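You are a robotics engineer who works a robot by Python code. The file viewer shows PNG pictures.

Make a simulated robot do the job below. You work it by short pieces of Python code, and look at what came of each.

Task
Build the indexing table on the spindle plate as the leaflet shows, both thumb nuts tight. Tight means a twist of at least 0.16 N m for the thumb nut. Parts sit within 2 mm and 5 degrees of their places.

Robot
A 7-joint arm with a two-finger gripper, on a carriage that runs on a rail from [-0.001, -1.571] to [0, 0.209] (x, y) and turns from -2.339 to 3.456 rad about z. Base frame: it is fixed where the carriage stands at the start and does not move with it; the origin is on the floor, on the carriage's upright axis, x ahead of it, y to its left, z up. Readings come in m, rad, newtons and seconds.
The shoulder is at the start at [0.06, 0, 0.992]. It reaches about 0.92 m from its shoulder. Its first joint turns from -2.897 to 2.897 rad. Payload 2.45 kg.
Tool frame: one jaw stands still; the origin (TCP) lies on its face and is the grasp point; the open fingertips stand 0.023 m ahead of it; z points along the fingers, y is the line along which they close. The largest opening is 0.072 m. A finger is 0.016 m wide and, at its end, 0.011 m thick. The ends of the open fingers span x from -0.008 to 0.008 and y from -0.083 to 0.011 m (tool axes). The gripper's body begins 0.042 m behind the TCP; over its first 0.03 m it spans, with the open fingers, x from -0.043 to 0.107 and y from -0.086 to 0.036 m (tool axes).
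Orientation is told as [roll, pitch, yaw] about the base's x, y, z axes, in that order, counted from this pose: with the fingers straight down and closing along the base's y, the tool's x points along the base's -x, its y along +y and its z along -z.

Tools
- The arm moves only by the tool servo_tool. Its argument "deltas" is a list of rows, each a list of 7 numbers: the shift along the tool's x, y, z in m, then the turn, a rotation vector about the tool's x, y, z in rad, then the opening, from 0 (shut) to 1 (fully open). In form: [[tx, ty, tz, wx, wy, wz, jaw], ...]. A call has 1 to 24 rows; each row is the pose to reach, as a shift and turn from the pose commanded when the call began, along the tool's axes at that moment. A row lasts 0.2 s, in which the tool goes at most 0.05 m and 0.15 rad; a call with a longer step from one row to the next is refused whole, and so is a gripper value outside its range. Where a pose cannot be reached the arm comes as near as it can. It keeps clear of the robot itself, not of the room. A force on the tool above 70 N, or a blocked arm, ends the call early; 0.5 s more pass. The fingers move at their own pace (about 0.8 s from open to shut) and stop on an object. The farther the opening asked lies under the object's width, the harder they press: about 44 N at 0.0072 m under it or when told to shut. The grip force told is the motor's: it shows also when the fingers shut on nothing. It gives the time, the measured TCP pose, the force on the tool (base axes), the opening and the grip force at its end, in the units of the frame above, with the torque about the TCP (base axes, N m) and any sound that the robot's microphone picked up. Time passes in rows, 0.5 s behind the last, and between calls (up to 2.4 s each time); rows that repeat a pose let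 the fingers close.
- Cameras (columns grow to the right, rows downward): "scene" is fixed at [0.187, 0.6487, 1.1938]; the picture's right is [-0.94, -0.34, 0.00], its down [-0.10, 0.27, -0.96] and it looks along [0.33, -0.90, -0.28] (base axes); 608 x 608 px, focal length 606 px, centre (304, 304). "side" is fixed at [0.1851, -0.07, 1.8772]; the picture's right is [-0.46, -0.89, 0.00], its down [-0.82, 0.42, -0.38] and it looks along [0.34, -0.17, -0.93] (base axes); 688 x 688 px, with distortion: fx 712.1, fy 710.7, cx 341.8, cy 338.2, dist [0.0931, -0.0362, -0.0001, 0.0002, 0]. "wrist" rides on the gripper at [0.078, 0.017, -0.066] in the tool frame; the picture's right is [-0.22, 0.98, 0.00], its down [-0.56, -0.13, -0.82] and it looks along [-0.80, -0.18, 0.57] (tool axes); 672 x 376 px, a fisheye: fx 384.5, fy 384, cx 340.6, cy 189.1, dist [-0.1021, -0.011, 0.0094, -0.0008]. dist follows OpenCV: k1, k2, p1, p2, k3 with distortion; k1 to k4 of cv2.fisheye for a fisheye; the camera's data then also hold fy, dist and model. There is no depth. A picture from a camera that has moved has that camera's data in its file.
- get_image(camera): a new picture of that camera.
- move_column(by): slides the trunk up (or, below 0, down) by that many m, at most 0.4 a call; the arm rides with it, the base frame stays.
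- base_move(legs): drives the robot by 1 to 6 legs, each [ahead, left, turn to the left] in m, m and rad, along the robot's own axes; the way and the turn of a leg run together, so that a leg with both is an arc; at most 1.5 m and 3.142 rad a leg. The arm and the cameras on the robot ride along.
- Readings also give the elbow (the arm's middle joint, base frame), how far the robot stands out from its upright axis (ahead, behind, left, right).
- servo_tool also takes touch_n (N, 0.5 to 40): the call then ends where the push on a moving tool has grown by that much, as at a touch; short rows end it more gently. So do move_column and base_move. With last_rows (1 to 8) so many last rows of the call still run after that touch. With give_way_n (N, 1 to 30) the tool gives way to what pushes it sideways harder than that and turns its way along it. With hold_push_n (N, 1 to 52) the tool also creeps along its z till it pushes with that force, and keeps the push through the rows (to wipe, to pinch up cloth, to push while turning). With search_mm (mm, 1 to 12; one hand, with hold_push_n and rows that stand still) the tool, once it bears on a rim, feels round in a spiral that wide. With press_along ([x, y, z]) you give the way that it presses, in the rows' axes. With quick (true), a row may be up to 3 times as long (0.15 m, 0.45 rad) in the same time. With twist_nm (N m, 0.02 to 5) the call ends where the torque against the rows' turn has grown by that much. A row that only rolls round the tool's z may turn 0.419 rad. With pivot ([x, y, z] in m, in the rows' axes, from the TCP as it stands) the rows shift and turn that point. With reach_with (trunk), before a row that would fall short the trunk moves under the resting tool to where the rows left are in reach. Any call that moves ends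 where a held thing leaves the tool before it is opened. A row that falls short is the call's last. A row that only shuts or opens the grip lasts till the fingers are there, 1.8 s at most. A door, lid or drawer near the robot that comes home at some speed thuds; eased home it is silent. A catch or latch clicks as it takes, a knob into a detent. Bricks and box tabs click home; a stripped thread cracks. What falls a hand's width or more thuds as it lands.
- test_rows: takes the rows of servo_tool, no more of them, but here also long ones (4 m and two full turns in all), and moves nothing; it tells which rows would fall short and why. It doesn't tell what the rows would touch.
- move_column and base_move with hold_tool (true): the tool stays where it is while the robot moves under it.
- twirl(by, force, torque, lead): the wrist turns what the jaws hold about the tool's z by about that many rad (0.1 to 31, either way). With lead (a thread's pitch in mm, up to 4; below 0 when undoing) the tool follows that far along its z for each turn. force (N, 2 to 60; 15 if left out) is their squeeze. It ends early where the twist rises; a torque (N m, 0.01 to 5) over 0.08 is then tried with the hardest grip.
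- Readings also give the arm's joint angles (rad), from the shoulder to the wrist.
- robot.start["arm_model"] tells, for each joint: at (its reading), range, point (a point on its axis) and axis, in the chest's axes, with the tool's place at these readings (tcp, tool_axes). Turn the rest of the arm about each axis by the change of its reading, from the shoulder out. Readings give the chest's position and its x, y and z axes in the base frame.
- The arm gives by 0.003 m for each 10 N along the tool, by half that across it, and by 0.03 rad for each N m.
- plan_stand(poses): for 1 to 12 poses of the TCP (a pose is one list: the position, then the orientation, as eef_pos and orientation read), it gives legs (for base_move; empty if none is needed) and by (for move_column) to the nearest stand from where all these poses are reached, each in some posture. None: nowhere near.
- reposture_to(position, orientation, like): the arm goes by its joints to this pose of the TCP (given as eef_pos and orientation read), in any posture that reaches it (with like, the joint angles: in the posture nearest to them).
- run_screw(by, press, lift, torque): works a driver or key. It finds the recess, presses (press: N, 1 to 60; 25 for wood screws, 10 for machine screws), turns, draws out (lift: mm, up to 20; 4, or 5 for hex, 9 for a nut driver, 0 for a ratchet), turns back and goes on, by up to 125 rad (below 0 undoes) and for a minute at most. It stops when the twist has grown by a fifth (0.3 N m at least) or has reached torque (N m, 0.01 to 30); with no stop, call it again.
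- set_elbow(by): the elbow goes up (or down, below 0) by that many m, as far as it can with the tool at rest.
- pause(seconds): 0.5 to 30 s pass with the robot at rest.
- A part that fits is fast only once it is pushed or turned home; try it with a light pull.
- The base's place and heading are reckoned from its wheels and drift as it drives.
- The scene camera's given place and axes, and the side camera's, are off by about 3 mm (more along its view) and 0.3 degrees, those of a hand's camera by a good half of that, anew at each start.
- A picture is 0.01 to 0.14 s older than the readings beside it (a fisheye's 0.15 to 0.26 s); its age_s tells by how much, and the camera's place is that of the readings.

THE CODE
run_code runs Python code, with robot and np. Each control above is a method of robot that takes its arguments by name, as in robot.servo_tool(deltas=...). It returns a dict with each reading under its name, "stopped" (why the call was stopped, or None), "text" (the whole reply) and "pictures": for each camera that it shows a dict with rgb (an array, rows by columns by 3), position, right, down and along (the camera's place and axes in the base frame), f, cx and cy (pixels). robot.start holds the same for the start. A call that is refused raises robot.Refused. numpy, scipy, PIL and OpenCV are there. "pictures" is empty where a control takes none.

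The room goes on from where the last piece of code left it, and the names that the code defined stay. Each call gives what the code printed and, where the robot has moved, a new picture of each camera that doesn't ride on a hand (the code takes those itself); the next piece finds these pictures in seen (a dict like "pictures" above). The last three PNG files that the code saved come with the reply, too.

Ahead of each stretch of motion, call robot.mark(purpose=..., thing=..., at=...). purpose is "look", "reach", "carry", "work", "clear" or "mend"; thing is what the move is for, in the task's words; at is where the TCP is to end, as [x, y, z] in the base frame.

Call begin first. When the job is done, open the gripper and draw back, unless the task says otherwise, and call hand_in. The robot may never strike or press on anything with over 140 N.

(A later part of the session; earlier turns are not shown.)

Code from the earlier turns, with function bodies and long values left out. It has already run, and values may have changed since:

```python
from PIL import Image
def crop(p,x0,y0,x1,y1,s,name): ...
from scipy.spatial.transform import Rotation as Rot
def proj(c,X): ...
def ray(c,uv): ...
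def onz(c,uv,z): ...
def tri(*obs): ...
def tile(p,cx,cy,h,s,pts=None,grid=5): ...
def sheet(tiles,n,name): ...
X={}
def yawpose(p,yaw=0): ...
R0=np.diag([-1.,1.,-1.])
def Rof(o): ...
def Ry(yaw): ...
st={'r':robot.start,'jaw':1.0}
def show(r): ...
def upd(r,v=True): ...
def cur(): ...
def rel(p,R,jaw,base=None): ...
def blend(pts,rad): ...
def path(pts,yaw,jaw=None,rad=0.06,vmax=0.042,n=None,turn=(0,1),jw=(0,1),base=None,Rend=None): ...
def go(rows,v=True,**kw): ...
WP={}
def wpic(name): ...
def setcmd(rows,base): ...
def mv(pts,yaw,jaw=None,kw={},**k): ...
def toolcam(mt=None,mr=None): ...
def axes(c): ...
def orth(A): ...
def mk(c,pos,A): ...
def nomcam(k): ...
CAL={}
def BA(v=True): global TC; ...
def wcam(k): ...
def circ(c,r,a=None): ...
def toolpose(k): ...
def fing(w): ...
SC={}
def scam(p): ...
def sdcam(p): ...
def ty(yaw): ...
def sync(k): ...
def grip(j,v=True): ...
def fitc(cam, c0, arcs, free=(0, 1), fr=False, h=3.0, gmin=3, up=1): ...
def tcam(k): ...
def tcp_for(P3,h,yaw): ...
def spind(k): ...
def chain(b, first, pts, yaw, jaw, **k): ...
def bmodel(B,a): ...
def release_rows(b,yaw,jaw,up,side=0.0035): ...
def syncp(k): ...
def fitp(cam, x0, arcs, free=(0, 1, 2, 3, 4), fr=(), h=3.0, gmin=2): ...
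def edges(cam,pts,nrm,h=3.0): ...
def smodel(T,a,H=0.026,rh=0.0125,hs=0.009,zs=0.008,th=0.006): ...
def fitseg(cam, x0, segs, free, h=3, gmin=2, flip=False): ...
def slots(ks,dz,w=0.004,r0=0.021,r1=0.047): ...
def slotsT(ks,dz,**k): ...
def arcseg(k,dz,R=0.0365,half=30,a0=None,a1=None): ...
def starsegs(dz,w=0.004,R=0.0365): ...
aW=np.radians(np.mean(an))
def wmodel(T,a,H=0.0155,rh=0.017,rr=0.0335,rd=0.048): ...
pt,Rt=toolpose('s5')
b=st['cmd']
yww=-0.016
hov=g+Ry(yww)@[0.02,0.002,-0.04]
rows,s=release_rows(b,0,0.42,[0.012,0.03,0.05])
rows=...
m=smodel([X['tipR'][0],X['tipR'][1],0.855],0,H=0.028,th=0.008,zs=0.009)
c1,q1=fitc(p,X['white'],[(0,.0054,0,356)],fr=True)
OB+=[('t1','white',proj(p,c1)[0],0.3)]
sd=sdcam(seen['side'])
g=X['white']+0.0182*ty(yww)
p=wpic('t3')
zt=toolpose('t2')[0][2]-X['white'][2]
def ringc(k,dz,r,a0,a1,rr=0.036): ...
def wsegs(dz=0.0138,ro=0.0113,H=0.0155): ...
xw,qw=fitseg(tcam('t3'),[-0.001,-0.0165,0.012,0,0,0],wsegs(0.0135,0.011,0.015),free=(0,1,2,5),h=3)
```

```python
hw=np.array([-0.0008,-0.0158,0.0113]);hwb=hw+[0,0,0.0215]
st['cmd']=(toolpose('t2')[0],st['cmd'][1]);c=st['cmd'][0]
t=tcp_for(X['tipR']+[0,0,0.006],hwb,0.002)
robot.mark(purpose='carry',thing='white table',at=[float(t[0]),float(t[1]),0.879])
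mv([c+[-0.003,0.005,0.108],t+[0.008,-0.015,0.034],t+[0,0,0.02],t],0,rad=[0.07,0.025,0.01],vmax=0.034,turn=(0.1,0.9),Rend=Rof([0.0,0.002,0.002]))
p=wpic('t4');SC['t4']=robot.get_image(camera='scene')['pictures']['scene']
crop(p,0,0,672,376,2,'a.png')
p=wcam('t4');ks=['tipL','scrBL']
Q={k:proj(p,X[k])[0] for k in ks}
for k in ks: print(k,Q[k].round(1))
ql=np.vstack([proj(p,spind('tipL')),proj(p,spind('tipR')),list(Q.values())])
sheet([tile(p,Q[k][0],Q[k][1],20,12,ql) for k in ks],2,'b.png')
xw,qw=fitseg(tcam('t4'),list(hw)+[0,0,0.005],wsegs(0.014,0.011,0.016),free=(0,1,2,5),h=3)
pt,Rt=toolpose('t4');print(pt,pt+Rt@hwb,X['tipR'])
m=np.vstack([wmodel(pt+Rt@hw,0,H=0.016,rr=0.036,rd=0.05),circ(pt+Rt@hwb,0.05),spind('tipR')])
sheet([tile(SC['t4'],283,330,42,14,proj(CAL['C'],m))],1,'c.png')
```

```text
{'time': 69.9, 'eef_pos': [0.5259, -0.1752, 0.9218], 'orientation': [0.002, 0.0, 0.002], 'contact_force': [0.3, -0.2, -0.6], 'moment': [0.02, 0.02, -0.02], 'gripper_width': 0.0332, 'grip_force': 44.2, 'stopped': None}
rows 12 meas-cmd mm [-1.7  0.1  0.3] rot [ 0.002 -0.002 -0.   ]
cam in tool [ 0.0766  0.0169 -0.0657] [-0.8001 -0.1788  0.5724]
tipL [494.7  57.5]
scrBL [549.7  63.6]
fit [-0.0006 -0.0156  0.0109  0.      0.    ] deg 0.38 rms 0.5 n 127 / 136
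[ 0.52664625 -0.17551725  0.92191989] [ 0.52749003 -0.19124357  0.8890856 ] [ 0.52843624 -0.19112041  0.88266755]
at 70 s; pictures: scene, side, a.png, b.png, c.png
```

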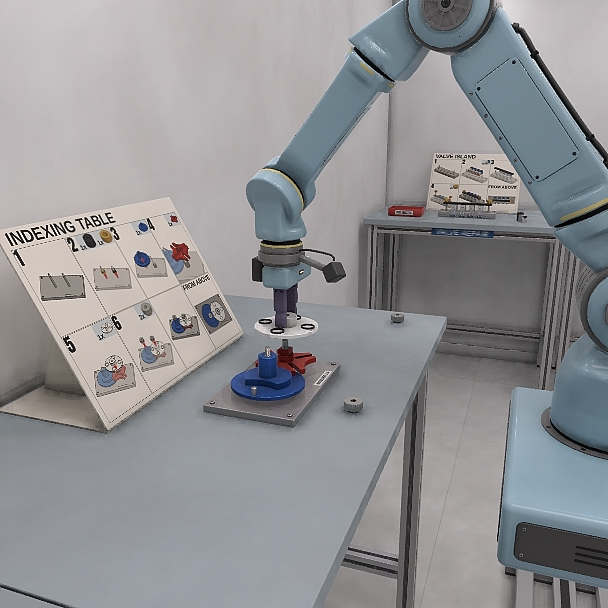

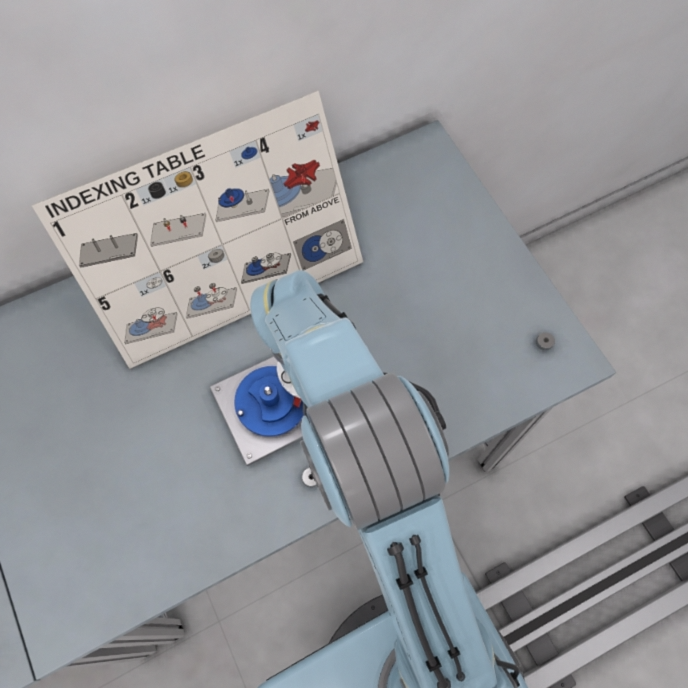

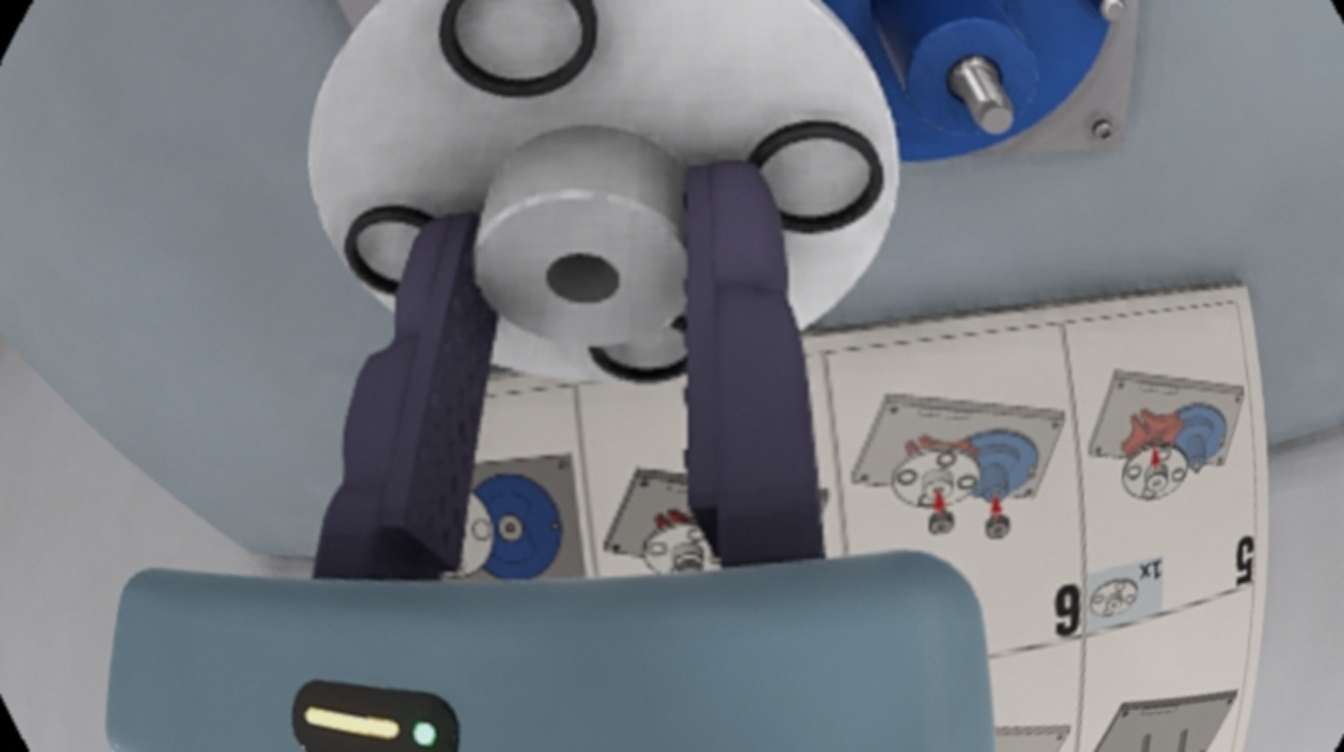

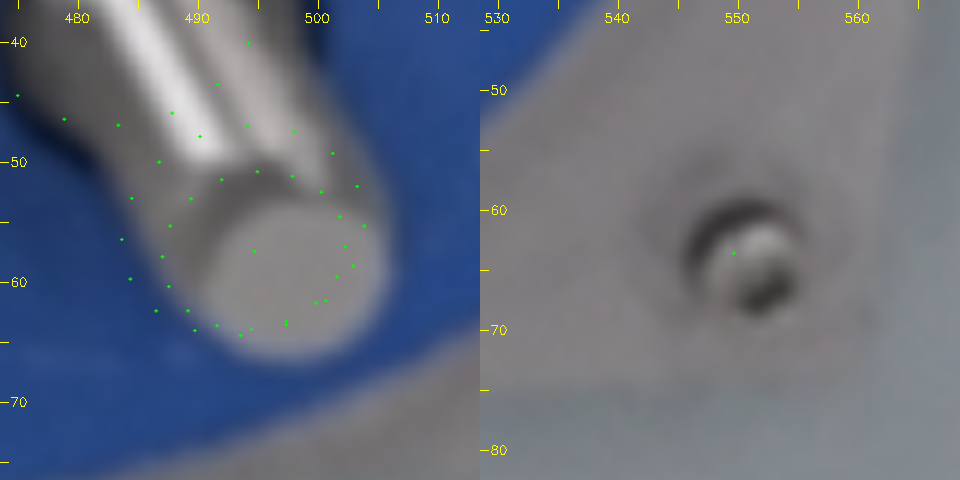

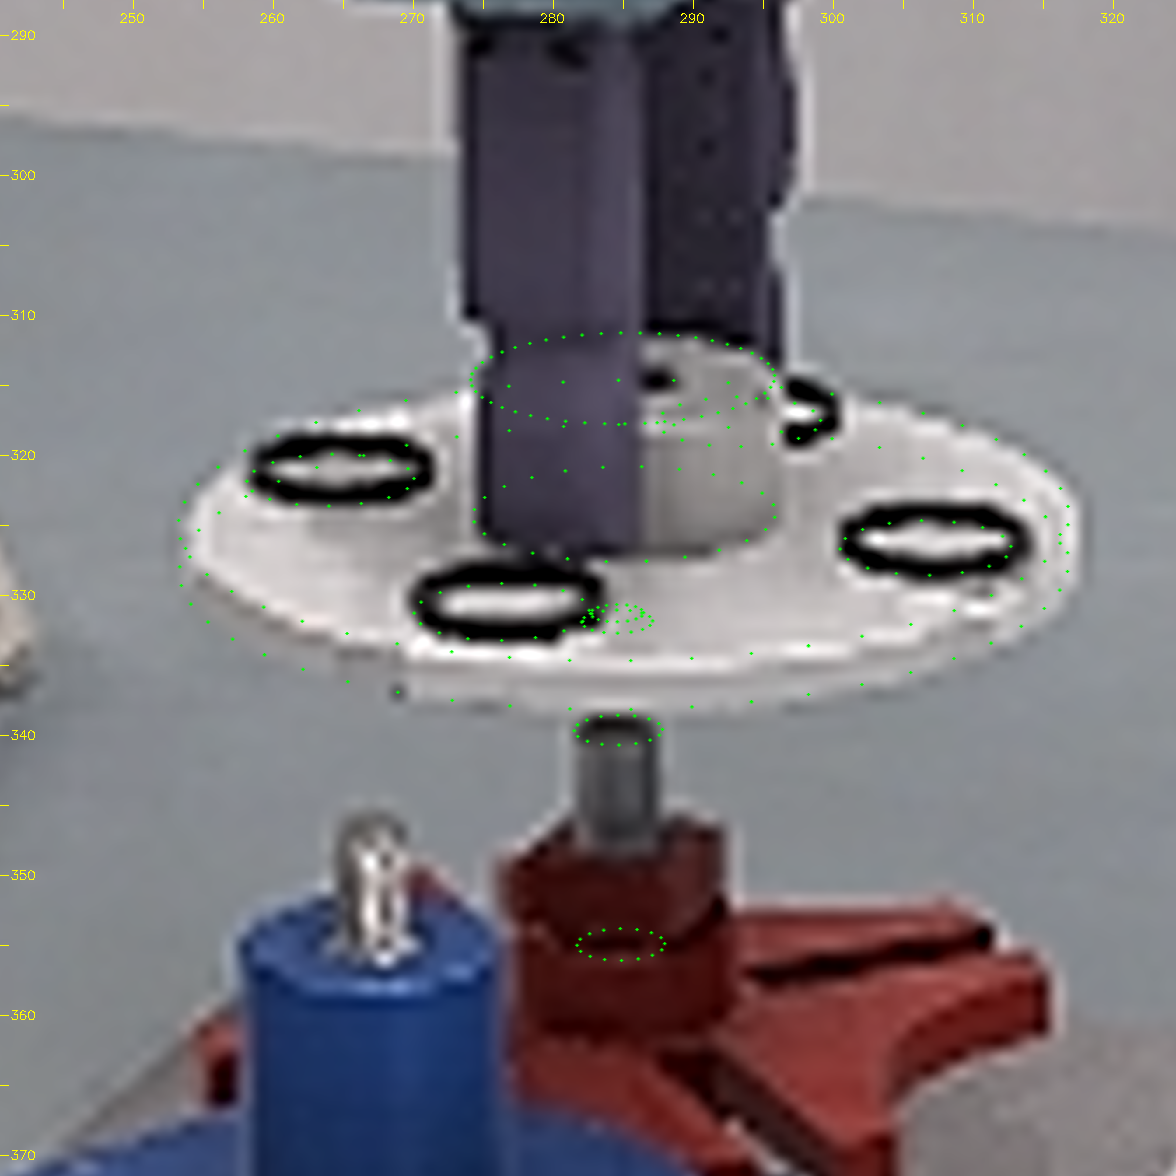

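```python
OB+=[('t4','tipL',(497.8,59.9),.4),('t4','scrBL',(551.2,64.9),.8)]
BA(False)
xw,qw=fitseg(tcam('t4'),list(hw)+[0,0,0.005],wsegs(0.014,0.011,0.016),free=(0,1,2,5),h=3)
pt,Rt=toolpose('t4');bb=pt+Rt@(xw[:3]+[0,0,0.0215]);print(pt,Rot.from_matrix(Rt@R0.T).as_euler('xyz'),bb,X['tipR'],X['tipL'])
cs=scam(SC['t4']);c5,_=fitc(cs,bb,[(0,.05,80,165),(0.005,.05,180,225),(0.005,.05,-30,20)],free=(0,2),h=2)
d=X['tipR']-0.5*(bb+c5);d[2]=0;print(d)
assert np.linalg.norm(d)<0.003
st['cmd']=(pt,st['cmd'][1])
e=pt+d;e[2]=pt[2]-(bb[2]-0.8465)-0.004
r=mv([pt+d-[0,0,0.003],e],0,rad=0.002,vmax=0.006,Rend=st['cmd'][1],kw=dict(touch_n=8))
print(r['text'])
p=wpic('t5');SC['t5']=robot.get_image(camera='scene')['pictures']['scene'];crop(p,0,0,672,376,2,'a.png')
T_=np.r_[X['tipR'][:2],0.868]
m=np.vstack([wmodel(T_,0,H=0.016,rr=0.036,rd=0.05),circ(T_-[0,0,.0215],0.05)])
sheet([tile(SC['t5'],278,360,46,14,proj(CAL['C'],m))],1,'c.png')
```

```text
fit [-0.0005 -0.0156  0.0109  0.      0.    ] deg 0.37 rms 0.5 n 127 / 136
[ 0.52616716 -0.17629162  0.9212542 ] [ 0.00193482 -0.00025073  0.00157985] [ 0.52669018 -0.1918067   0.88885561] [ 0.5283349  -0.19094502  0.88276723] [ 0.52852951 -0.12093905  0.88266075]
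fit [ 0.5264 -0.1918  0.8886] r [0.05 0.05 0.05] rms 0.42 n 46 / 47
[0.00179606 0.00086168 0.        ]
{'time': 72.8, 'eef_pos': [0.5302, -0.1749, 0.8803], 'orientation': [0.002, 0.0, 0.002], 'contact_force': [0.5, 1.0, -0.1], 'moment': [0.02, 0.0, 0.0], 'gripper_width': 0.0332, 'grip_force': 43.6, 'stopped': "stopped in row 11: the force on the tool changed by as much as was asked; the commanded pose now lies on the row's line, as far along as the tool got"}
rows 12 meas-cmd mm [2.2 0.5 5.4] rot [ 0.002 -0.002 -0.   ]
time: 72.8
eef_pos: [0.5302, -0.1749, 0.8803]
orientation: [0.002, 0.0, 0.002]
contact_force: [0.5, 1.0, -0.1]
moment: [0.02, 0.0, 0.0]
gripper_width: 0.0332
grip_force: 43.6
joint angles: [-0.002, 0.585, -0.075, 1.963, -0.103, 0.691, -0.304]
elbow: [0.3155, -0.1511, 1.3103]
joints allow a turn about the tool's z of: [5.411, -3.491]
trunk travel left (down, up): [-0.475, 0.115]
robot x, y, heading: [-0.0016, -0.1506, 0.002]
stands out: [0.583, 0.228, 0.568, 1.632]
chest position: [0.001, -0.1499, 0.9908]
chest axes: [[1.0, 0.0, 0.0], [0.0, 1.0, 0.0], [0.0, 0.0, 1.0]]
stopped in row 11: the force on the tool changed by as much as was asked; the commanded pose now lies on the row's line, as far along as the tool got
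cam in tool [ 0.0804  0.0178 -0.0652] [-0.7989 -0.1783  0.5744]
at 73 s; pictures: scene, side, a.png, c.png
```

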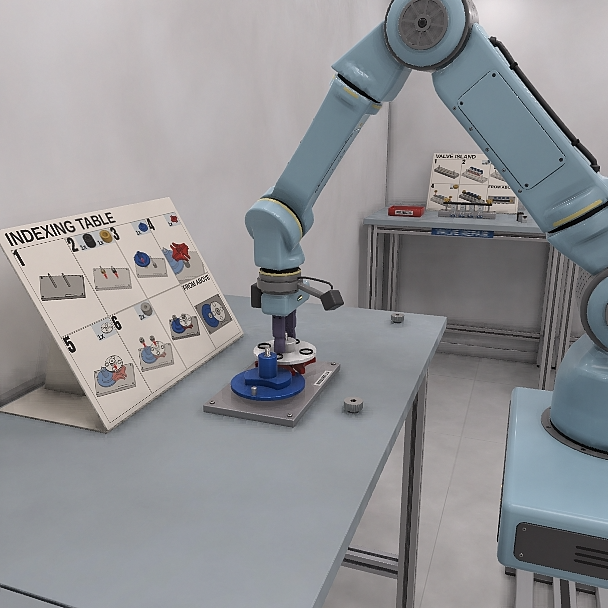

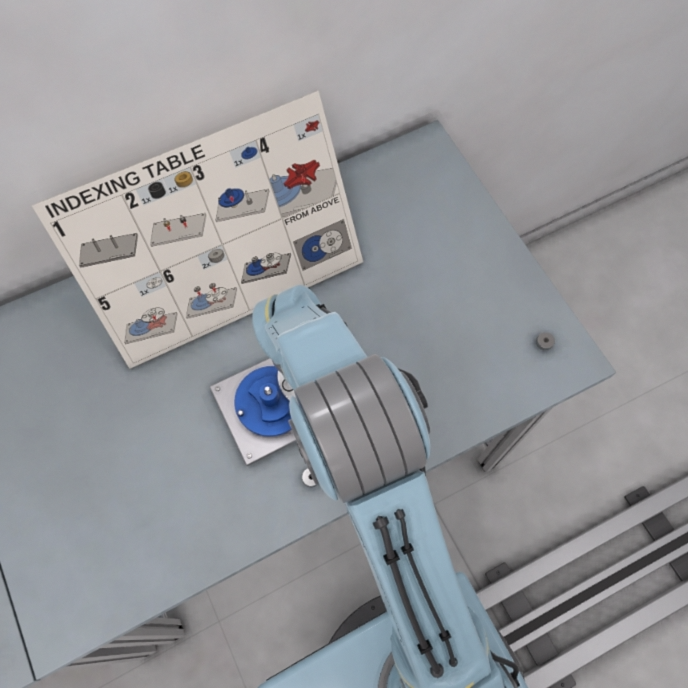

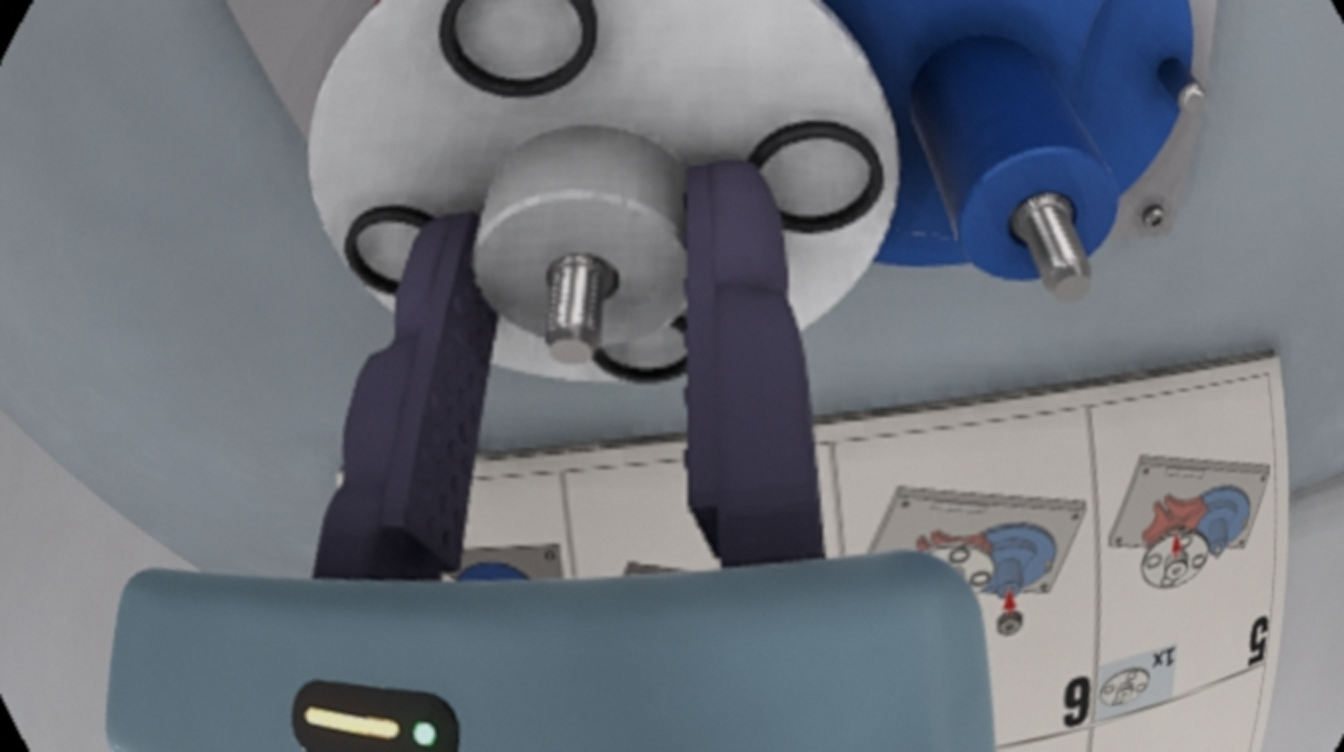

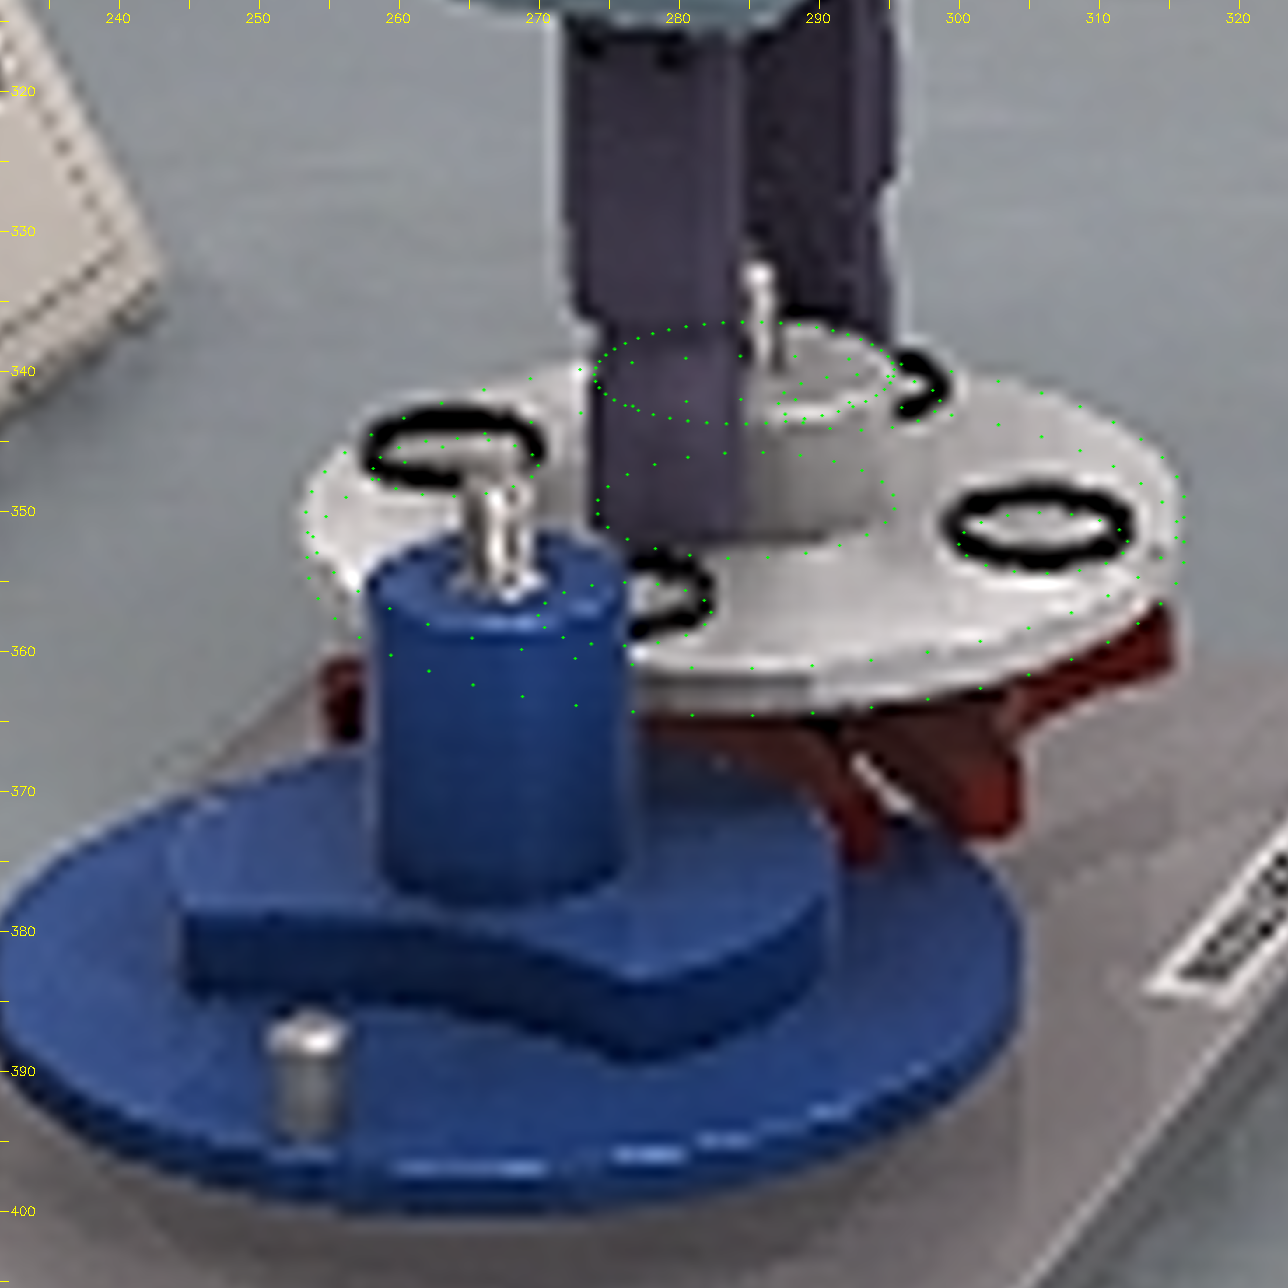

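```python
p=wcam('t5');q=proj(p,[X['tipR'],X['tipL']]);print(q)
OB+=[('t5','tipR',(286.3,174.6),.8),('t5','tipL',(535.5,144),.8)]
BA(False)
pt,Rt=toolpose('t5');b=(pt,st['cmd'][1]);print(pt)
ywn=0.0
g=X['nutA']+0.0152*ty(ywn);g[2]=0.829
hov=g+Ry(ywn)@[0.012,0.002,-0.036]
b2=(pt-[0,0,0.0003],b[1])
rows,s=release_rows(b2,0,0.62,[0.012,0.028,0.044])
rows=chain(b2,rows[1:],[s+[-0.012,0.004,0.066],(0.395,-0.115,0.925),hov],ywn,0.6,rad=[0.02,0.045],vmax=0.034,Rend=Rof([-0.001,0.0,ywn]))
print(len(rows),np.linalg.norm(np.diff(np.array(rows)[:,:3],axis=0),axis=1).round(3));tr=robot.test_rows(deltas=rows)['text'];print(tr)
assert 'every row' in tr
robot.mark(purpose='clear',thing='white table',at=list(pt+[0,0.003,0.05]))
r0=[rel(b2[0],b[1],0.62,b)];go(r0);setcmd(r0,b)
robot.mark(purpose='reach',thing='thumb nut',at=list(g))
go(rows);setcmd(rows,b2);print(st['cmd'][0])
p=wpic('n1');SC['n1']=robot.get_image(camera='scene')['pictures']['scene']
p=wcam('n1');crop(p,0,0,672,376,2,'a.png')
sheet([tile(p,315,85,55,8,proj(p,np.vstack([circ(X['nutA'],0.014),circ(X['nutA']-[0,0,0.011],0.014),circ(X['nutA'],0.004)])))],1,'b.png')
sheet([tile(SC['n1'],278,360,46,14,proj(CAL['C'],m))],1,'c.png')
```

```text
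[[283.61716146 173.79290863]
 [534.99859585 141.73910485]]
[ 0.52839464 -0.17507673  0.88004629]
15 [0.002 0.01  0.016 0.016 0.015 0.018 0.026 0.029 0.029 0.029 0.025 0.018
 0.011 0.004]
every row is in reach
{'time': 73.7, 'eef_pos': [0.5302, -0.1748, 0.8803], 'orientation': [0.002, 0.0, 0.002], 'contact_force': [0.1, 0.7, 0.2], 'moment': [-0.02, 0.02, 0.01], 'gripper_width': 0.0453, 'grip_force': 0.2, 'stopped': None}
{'time': 77.0, 'eef_pos': [0.384, -0.1078, 0.8656], 'orientation': [0.0, -0.002, 0.002], 'contact_force': [0.0, 0.0, -0.5], 'moment': [0.01, 0.01, -0.01], 'gripper_width': 0.0439, 'grip_force': 0.0, 'stopped': None}
[ 0.38477487 -0.10711745  0.865     ]
cam in tool [ 0.0771  0.0182 -0.0647] [-0.7998 -0.1775  0.5733]
at 77 s; pictures: scene, side, a.png, b.png, c.png
```

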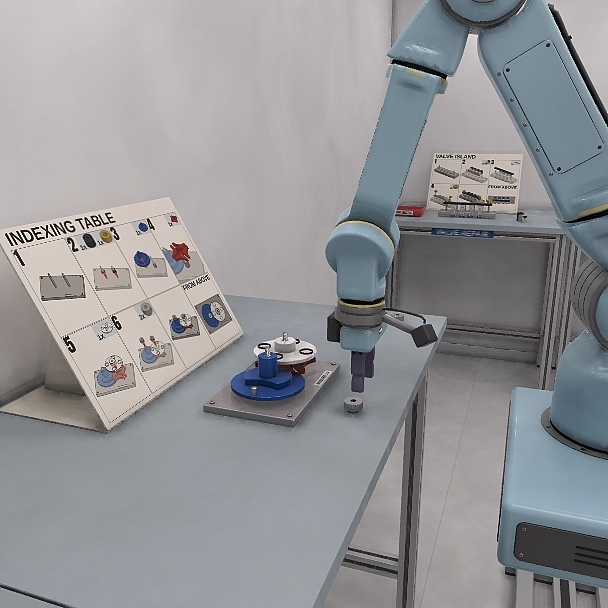

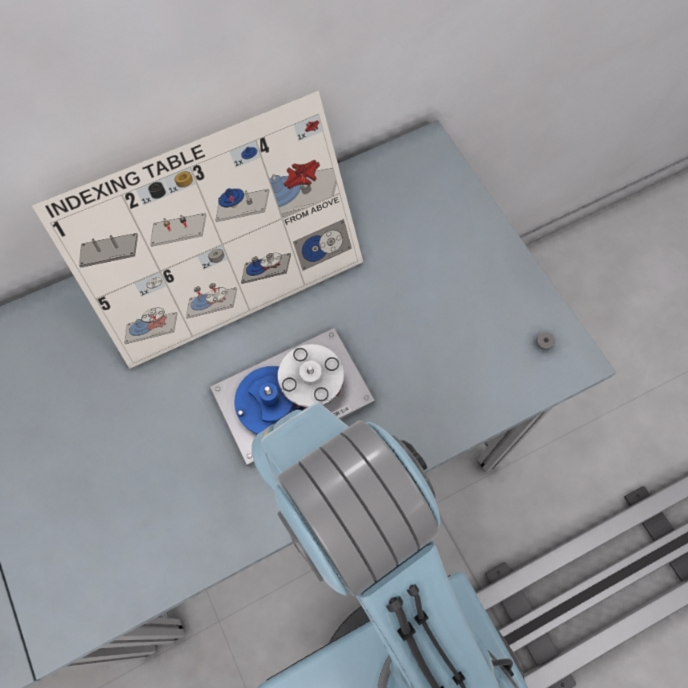

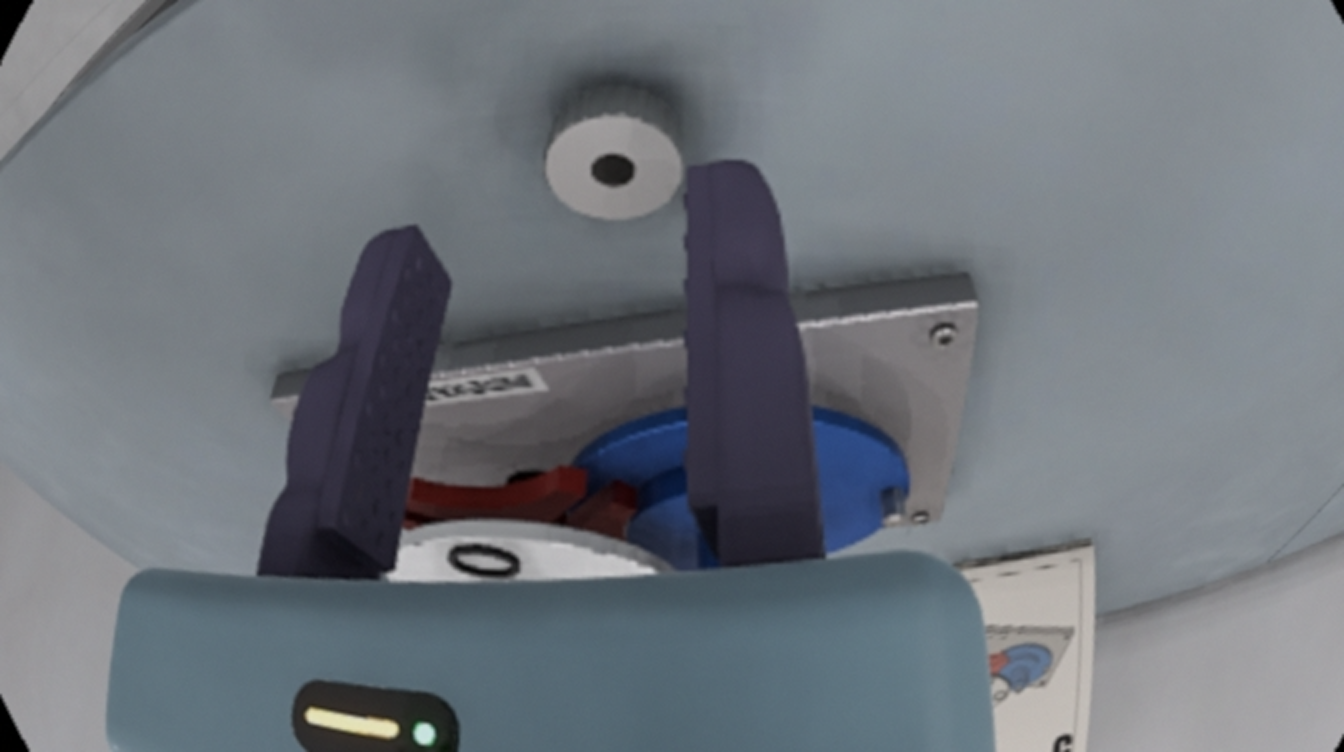

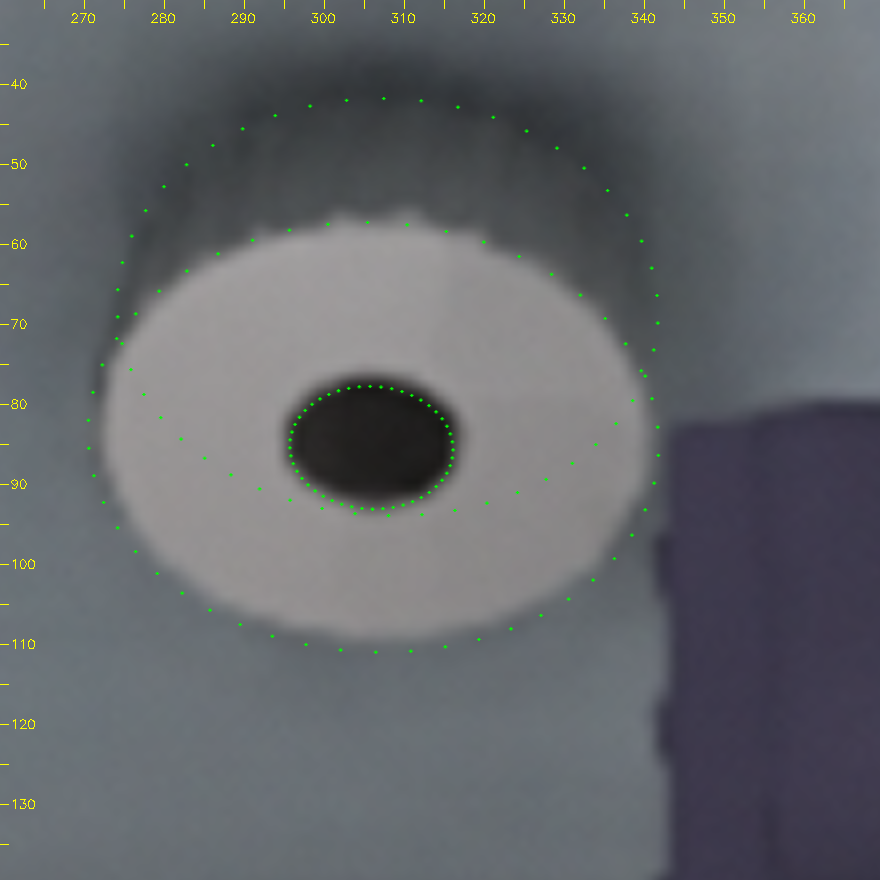

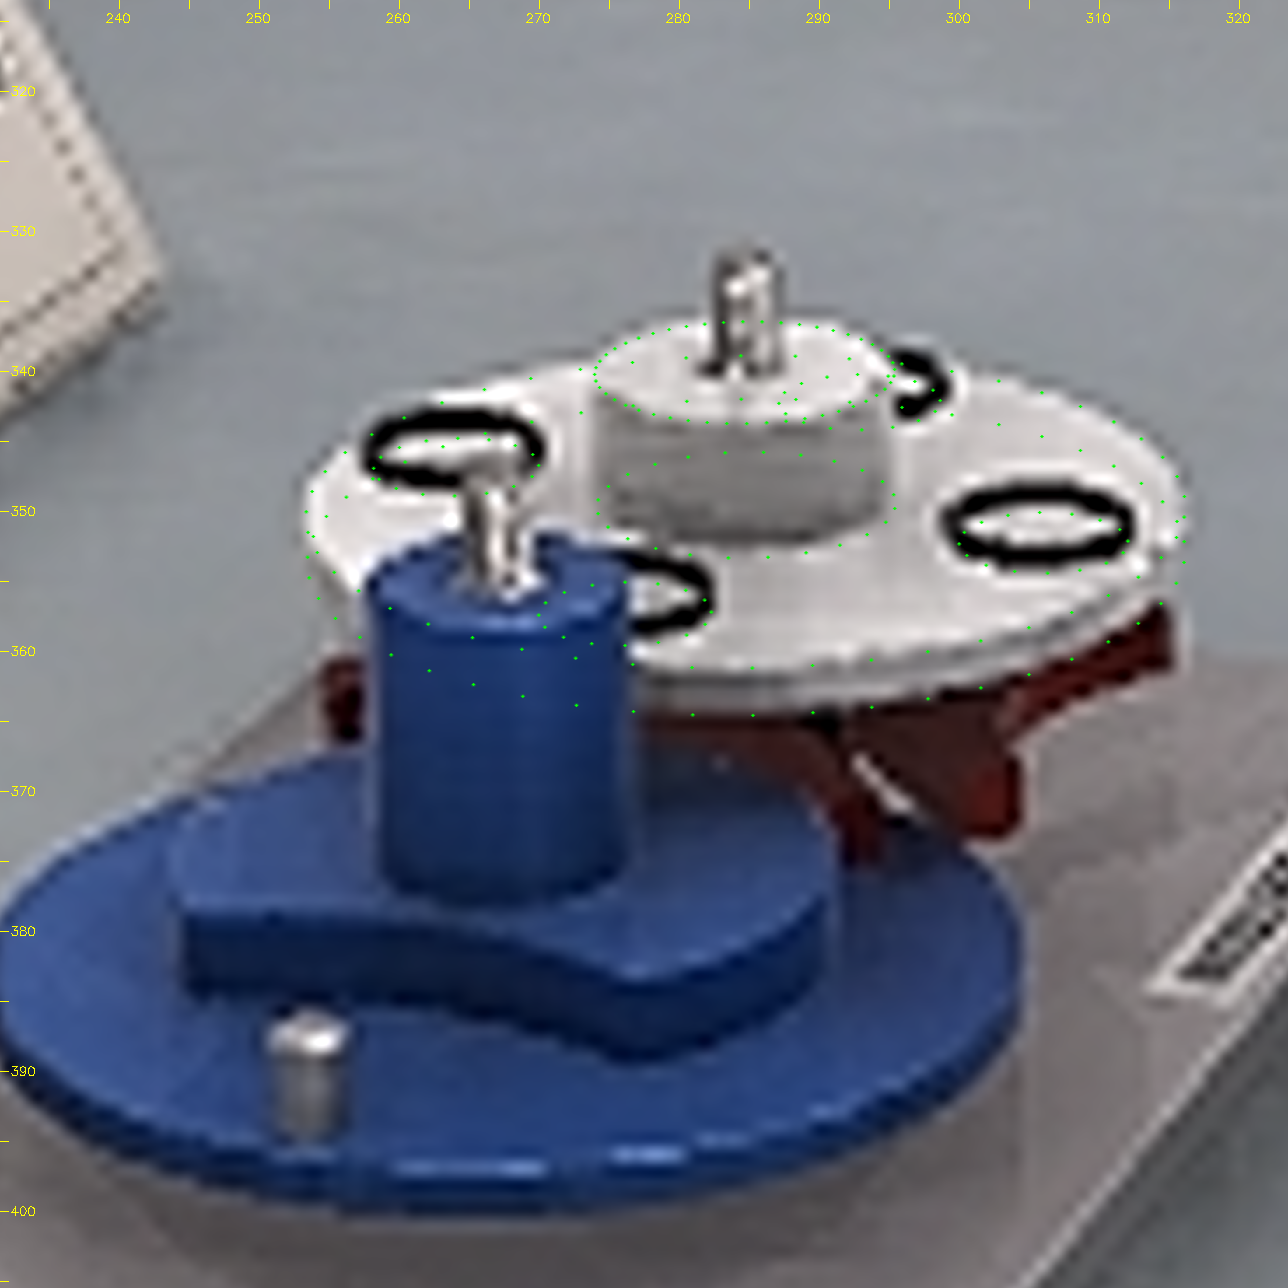

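```python
p=wcam('n1');c1,q1=fitc(p,X['nutA'],[(0,.0044,0,356),(0,.0133,-100,60)],fr=True)
OB+=[('n1','nutA',proj(p,c1)[0],0.3)]
BA(False);print(X['nutA'])
syncp('n1')
g=X['nutA']+0.0145*ty(ywn);g[2]=X['nutA'][2]+0.0128
robot.mark(purpose='reach',thing='thumb nut',at=list(g))
mv([g+[0,0,0.02],g],ywn,jaw=0.53,rad=0.012,vmax=0.014,Rend=st['cmd'][1])
wpic('n2')
r=grip(0.2)
p=wpic('n3')
zt=toolpose('n2')[0][2]-X['nutA'][2];print('top below tcp',zt)
h2,q2=fitc(tcam('n2'),[0,-0.0145,zt],[(0,.0044,0,356)],h=8)
hn,q3=fitc(tcam('n3'),[0,-0.012,zt],[(0,.0044,0,356)],h=8)
_=fitc(tcam('n2'),h2,[(0,.0044,0,356),(0,0.0133,100,260)],fr=True)
sheet([tile(WP['n2'],300,120,70,5,q2,grid=10),tile(p,300,120,70,5,q3,grid=10)],2,'a.png')
```

```text
fit [ 0.3964 -0.1241  0.8148] r [0.0042 0.0134] rms 0.19 n 131 / 131
[ 0.39670587 -0.12428666  0.81473843]
{'time': 79.1, 'eef_pos': [0.3952, -0.1102, 0.8278], 'orientation': [0.0, -0.002, 0.004], 'contact_force': [0.4, -0.2, 0.2], 'moment': [-0.03, -0.02, -0.03], 'gripper_width': 0.0385, 'grip_force': 0.1, 'stopped': None}
rows 6 meas-cmd mm [-1.5 -0.4  0.3] rot [ 0.001 -0.002  0.004]
cam in tool [ 0.0762  0.018  -0.0646] [-0.8001 -0.1779  0.573 ]
{'time': 79.9, 'eef_pos': [0.3952, -0.1103, 0.8278], 'orientation': [0.0, -0.002, 0.004], 'contact_force': [-0.1, -1.2, -0.2], 'moment': [0.01, -0.05, -0.01], 'gripper_width': 0.0263, 'grip_force': 44.0, 'stopped': None}
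cam in tool [ 0.0762  0.0181 -0.0646] [-0.7999 -0.178   0.5731]
top below tcp 0.012601245164671093
fit [-0.0001 -0.0151  0.0126] r [0.0044] rms 0.43 n 90 / 90
fit [-0.0005 -0.0124  0.0126] r [0.0044] rms 0.4 n 90 / 90
fit [-0.0001 -0.015   0.0126] r [0.0043 0.0136] rms 0.27 n 131 / 131
at 80 s; pictures: scene, side, a.png
```

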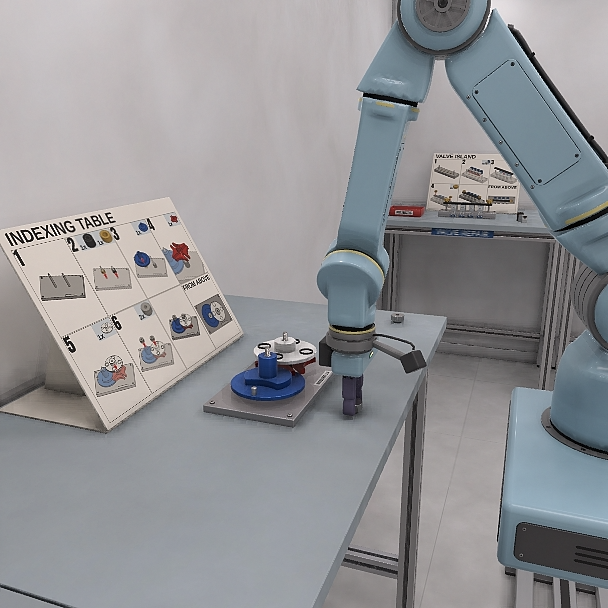

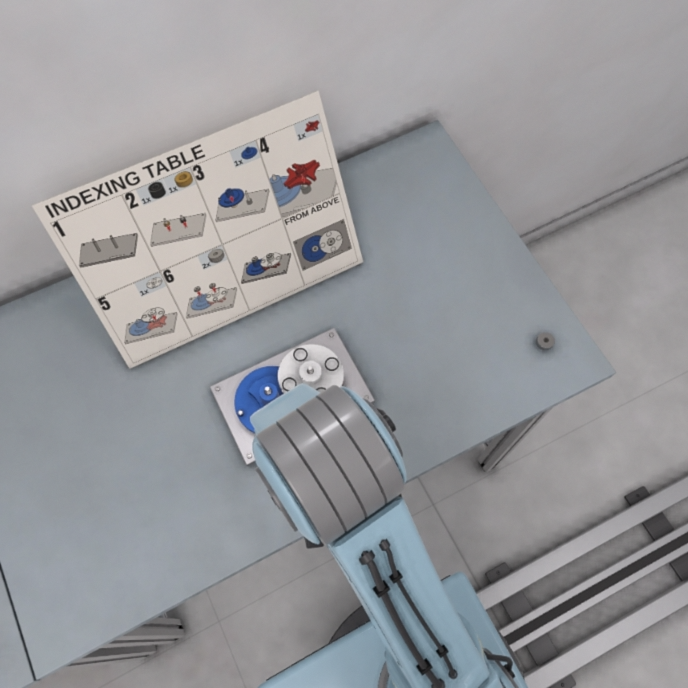

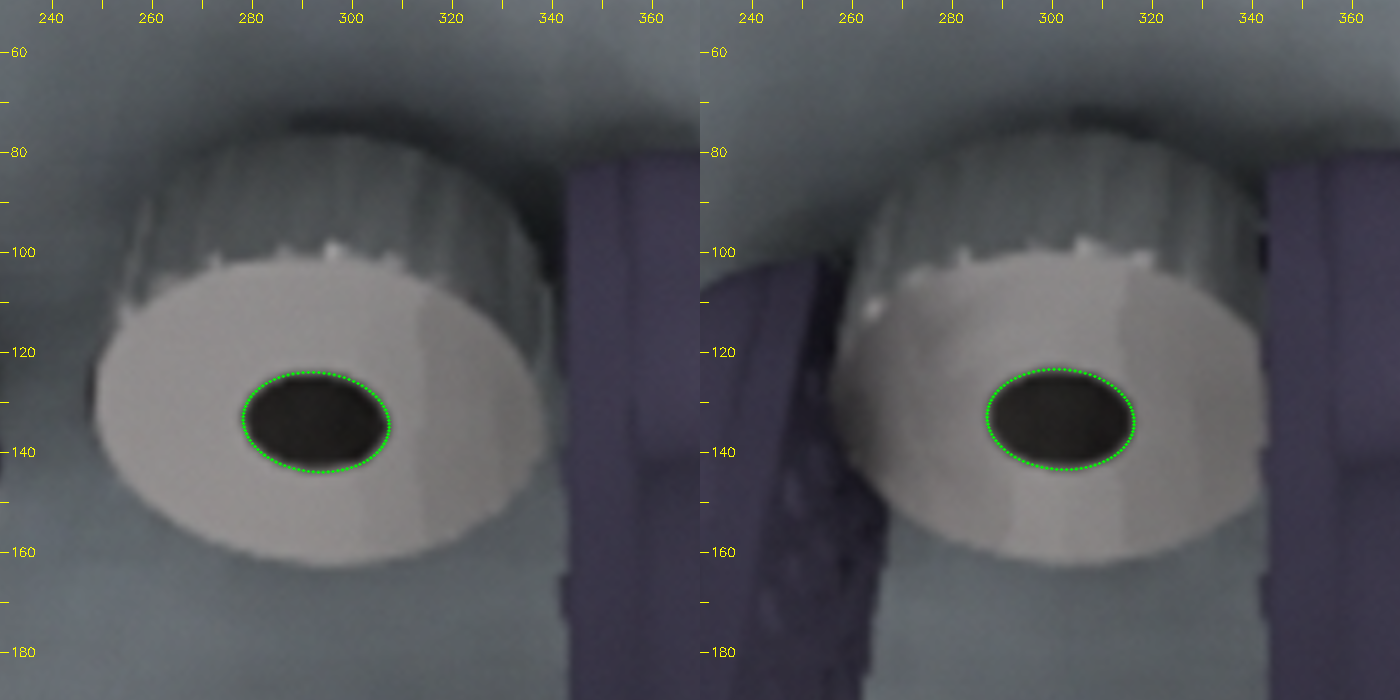

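```python
hn=np.array([-0.0003,-0.0124,0.0124]);hnb=hn+[0,0,0.016]
st['cmd']=(toolpose('n2')[0],st['cmd'][1]);c=st['cmd'][0]
t=tcp_for(X['tipL']+[0,0,0.017],hnb,0.0)
robot.mark(purpose='carry',thing='thumb nut',at=[float(t[0]),float(t[1]),0.909])
mv([c+[0.005,0,0.115],t+[-0.018,0,0.03],t+[0,0,0.018],t],0,rad=[0.08,0.02,0.01],vmax=0.034,Rend=Rof([-0.001,0.0,0.0]))
p=wpic('n4');SC['n4']=robot.get_image(camera='scene')['pictures']['scene']
crop(p,0,0,672,376,2,'a.png')
p=wcam('n4');ks=['tipL','tipR','scrBL']
Q={k:proj(p,X[k])[0] for k in ks}
for k in ks: print(k,Q[k].round(1))
ql=np.vstack([proj(p,spind('tipL')),proj(p,spind('tipR')),list(Q.values())])
sheet([tile(p,Q[k][0],Q[k][1],20,12,ql) for k in ks],3,'b.png')
pt,Rt=toolpose('n4');print(pt,pt+Rt@hnb,X['tipL'])
def nmodel(T): return np.vstack([circ(T,0.014)[::2],circ(T-np.array([0,0,0.012]),0.014)[::2],circ(T-np.array([0,0,0.016]),0.009)[::3]])
sheet([tile(SC['n4'],268,335,30,20,proj(CAL['C'],np.vstack([nmodel(pt+Rt@hn),spind('tipL')[:32]])))],1,'c.png')
```

```text
{'time': 82.6, 'eef_pos': [0.5286, -0.1061, 0.9291], 'orientation': [0.002, -0.002, 0.004], 'contact_force': [-0.4, -0.8, 0.0], 'moment': [0.0, 0.0, -0.03], 'gripper_width': 0.0263, 'grip_force': 43.5, 'stopped': None}
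rows 12 meas-cmd mm [0.4 2.3 1. ] rot [ 0.003 -0.002  0.004]
cam in tool [ 0.0778  0.0163 -0.065 ] [-0.8    -0.1779  0.5731]
tipL [302.8  66.3]
tipR [150.5 106.4]
scrBL [446.1  60.1]
[ 0.52870957 -0.10664787  0.92886433] [ 0.52912351 -0.11900021  0.90044499] [ 0.52853321 -0.12083367  0.88267625]
at 83 s; pictures: scene, side, a.png, b.png, c.png
```

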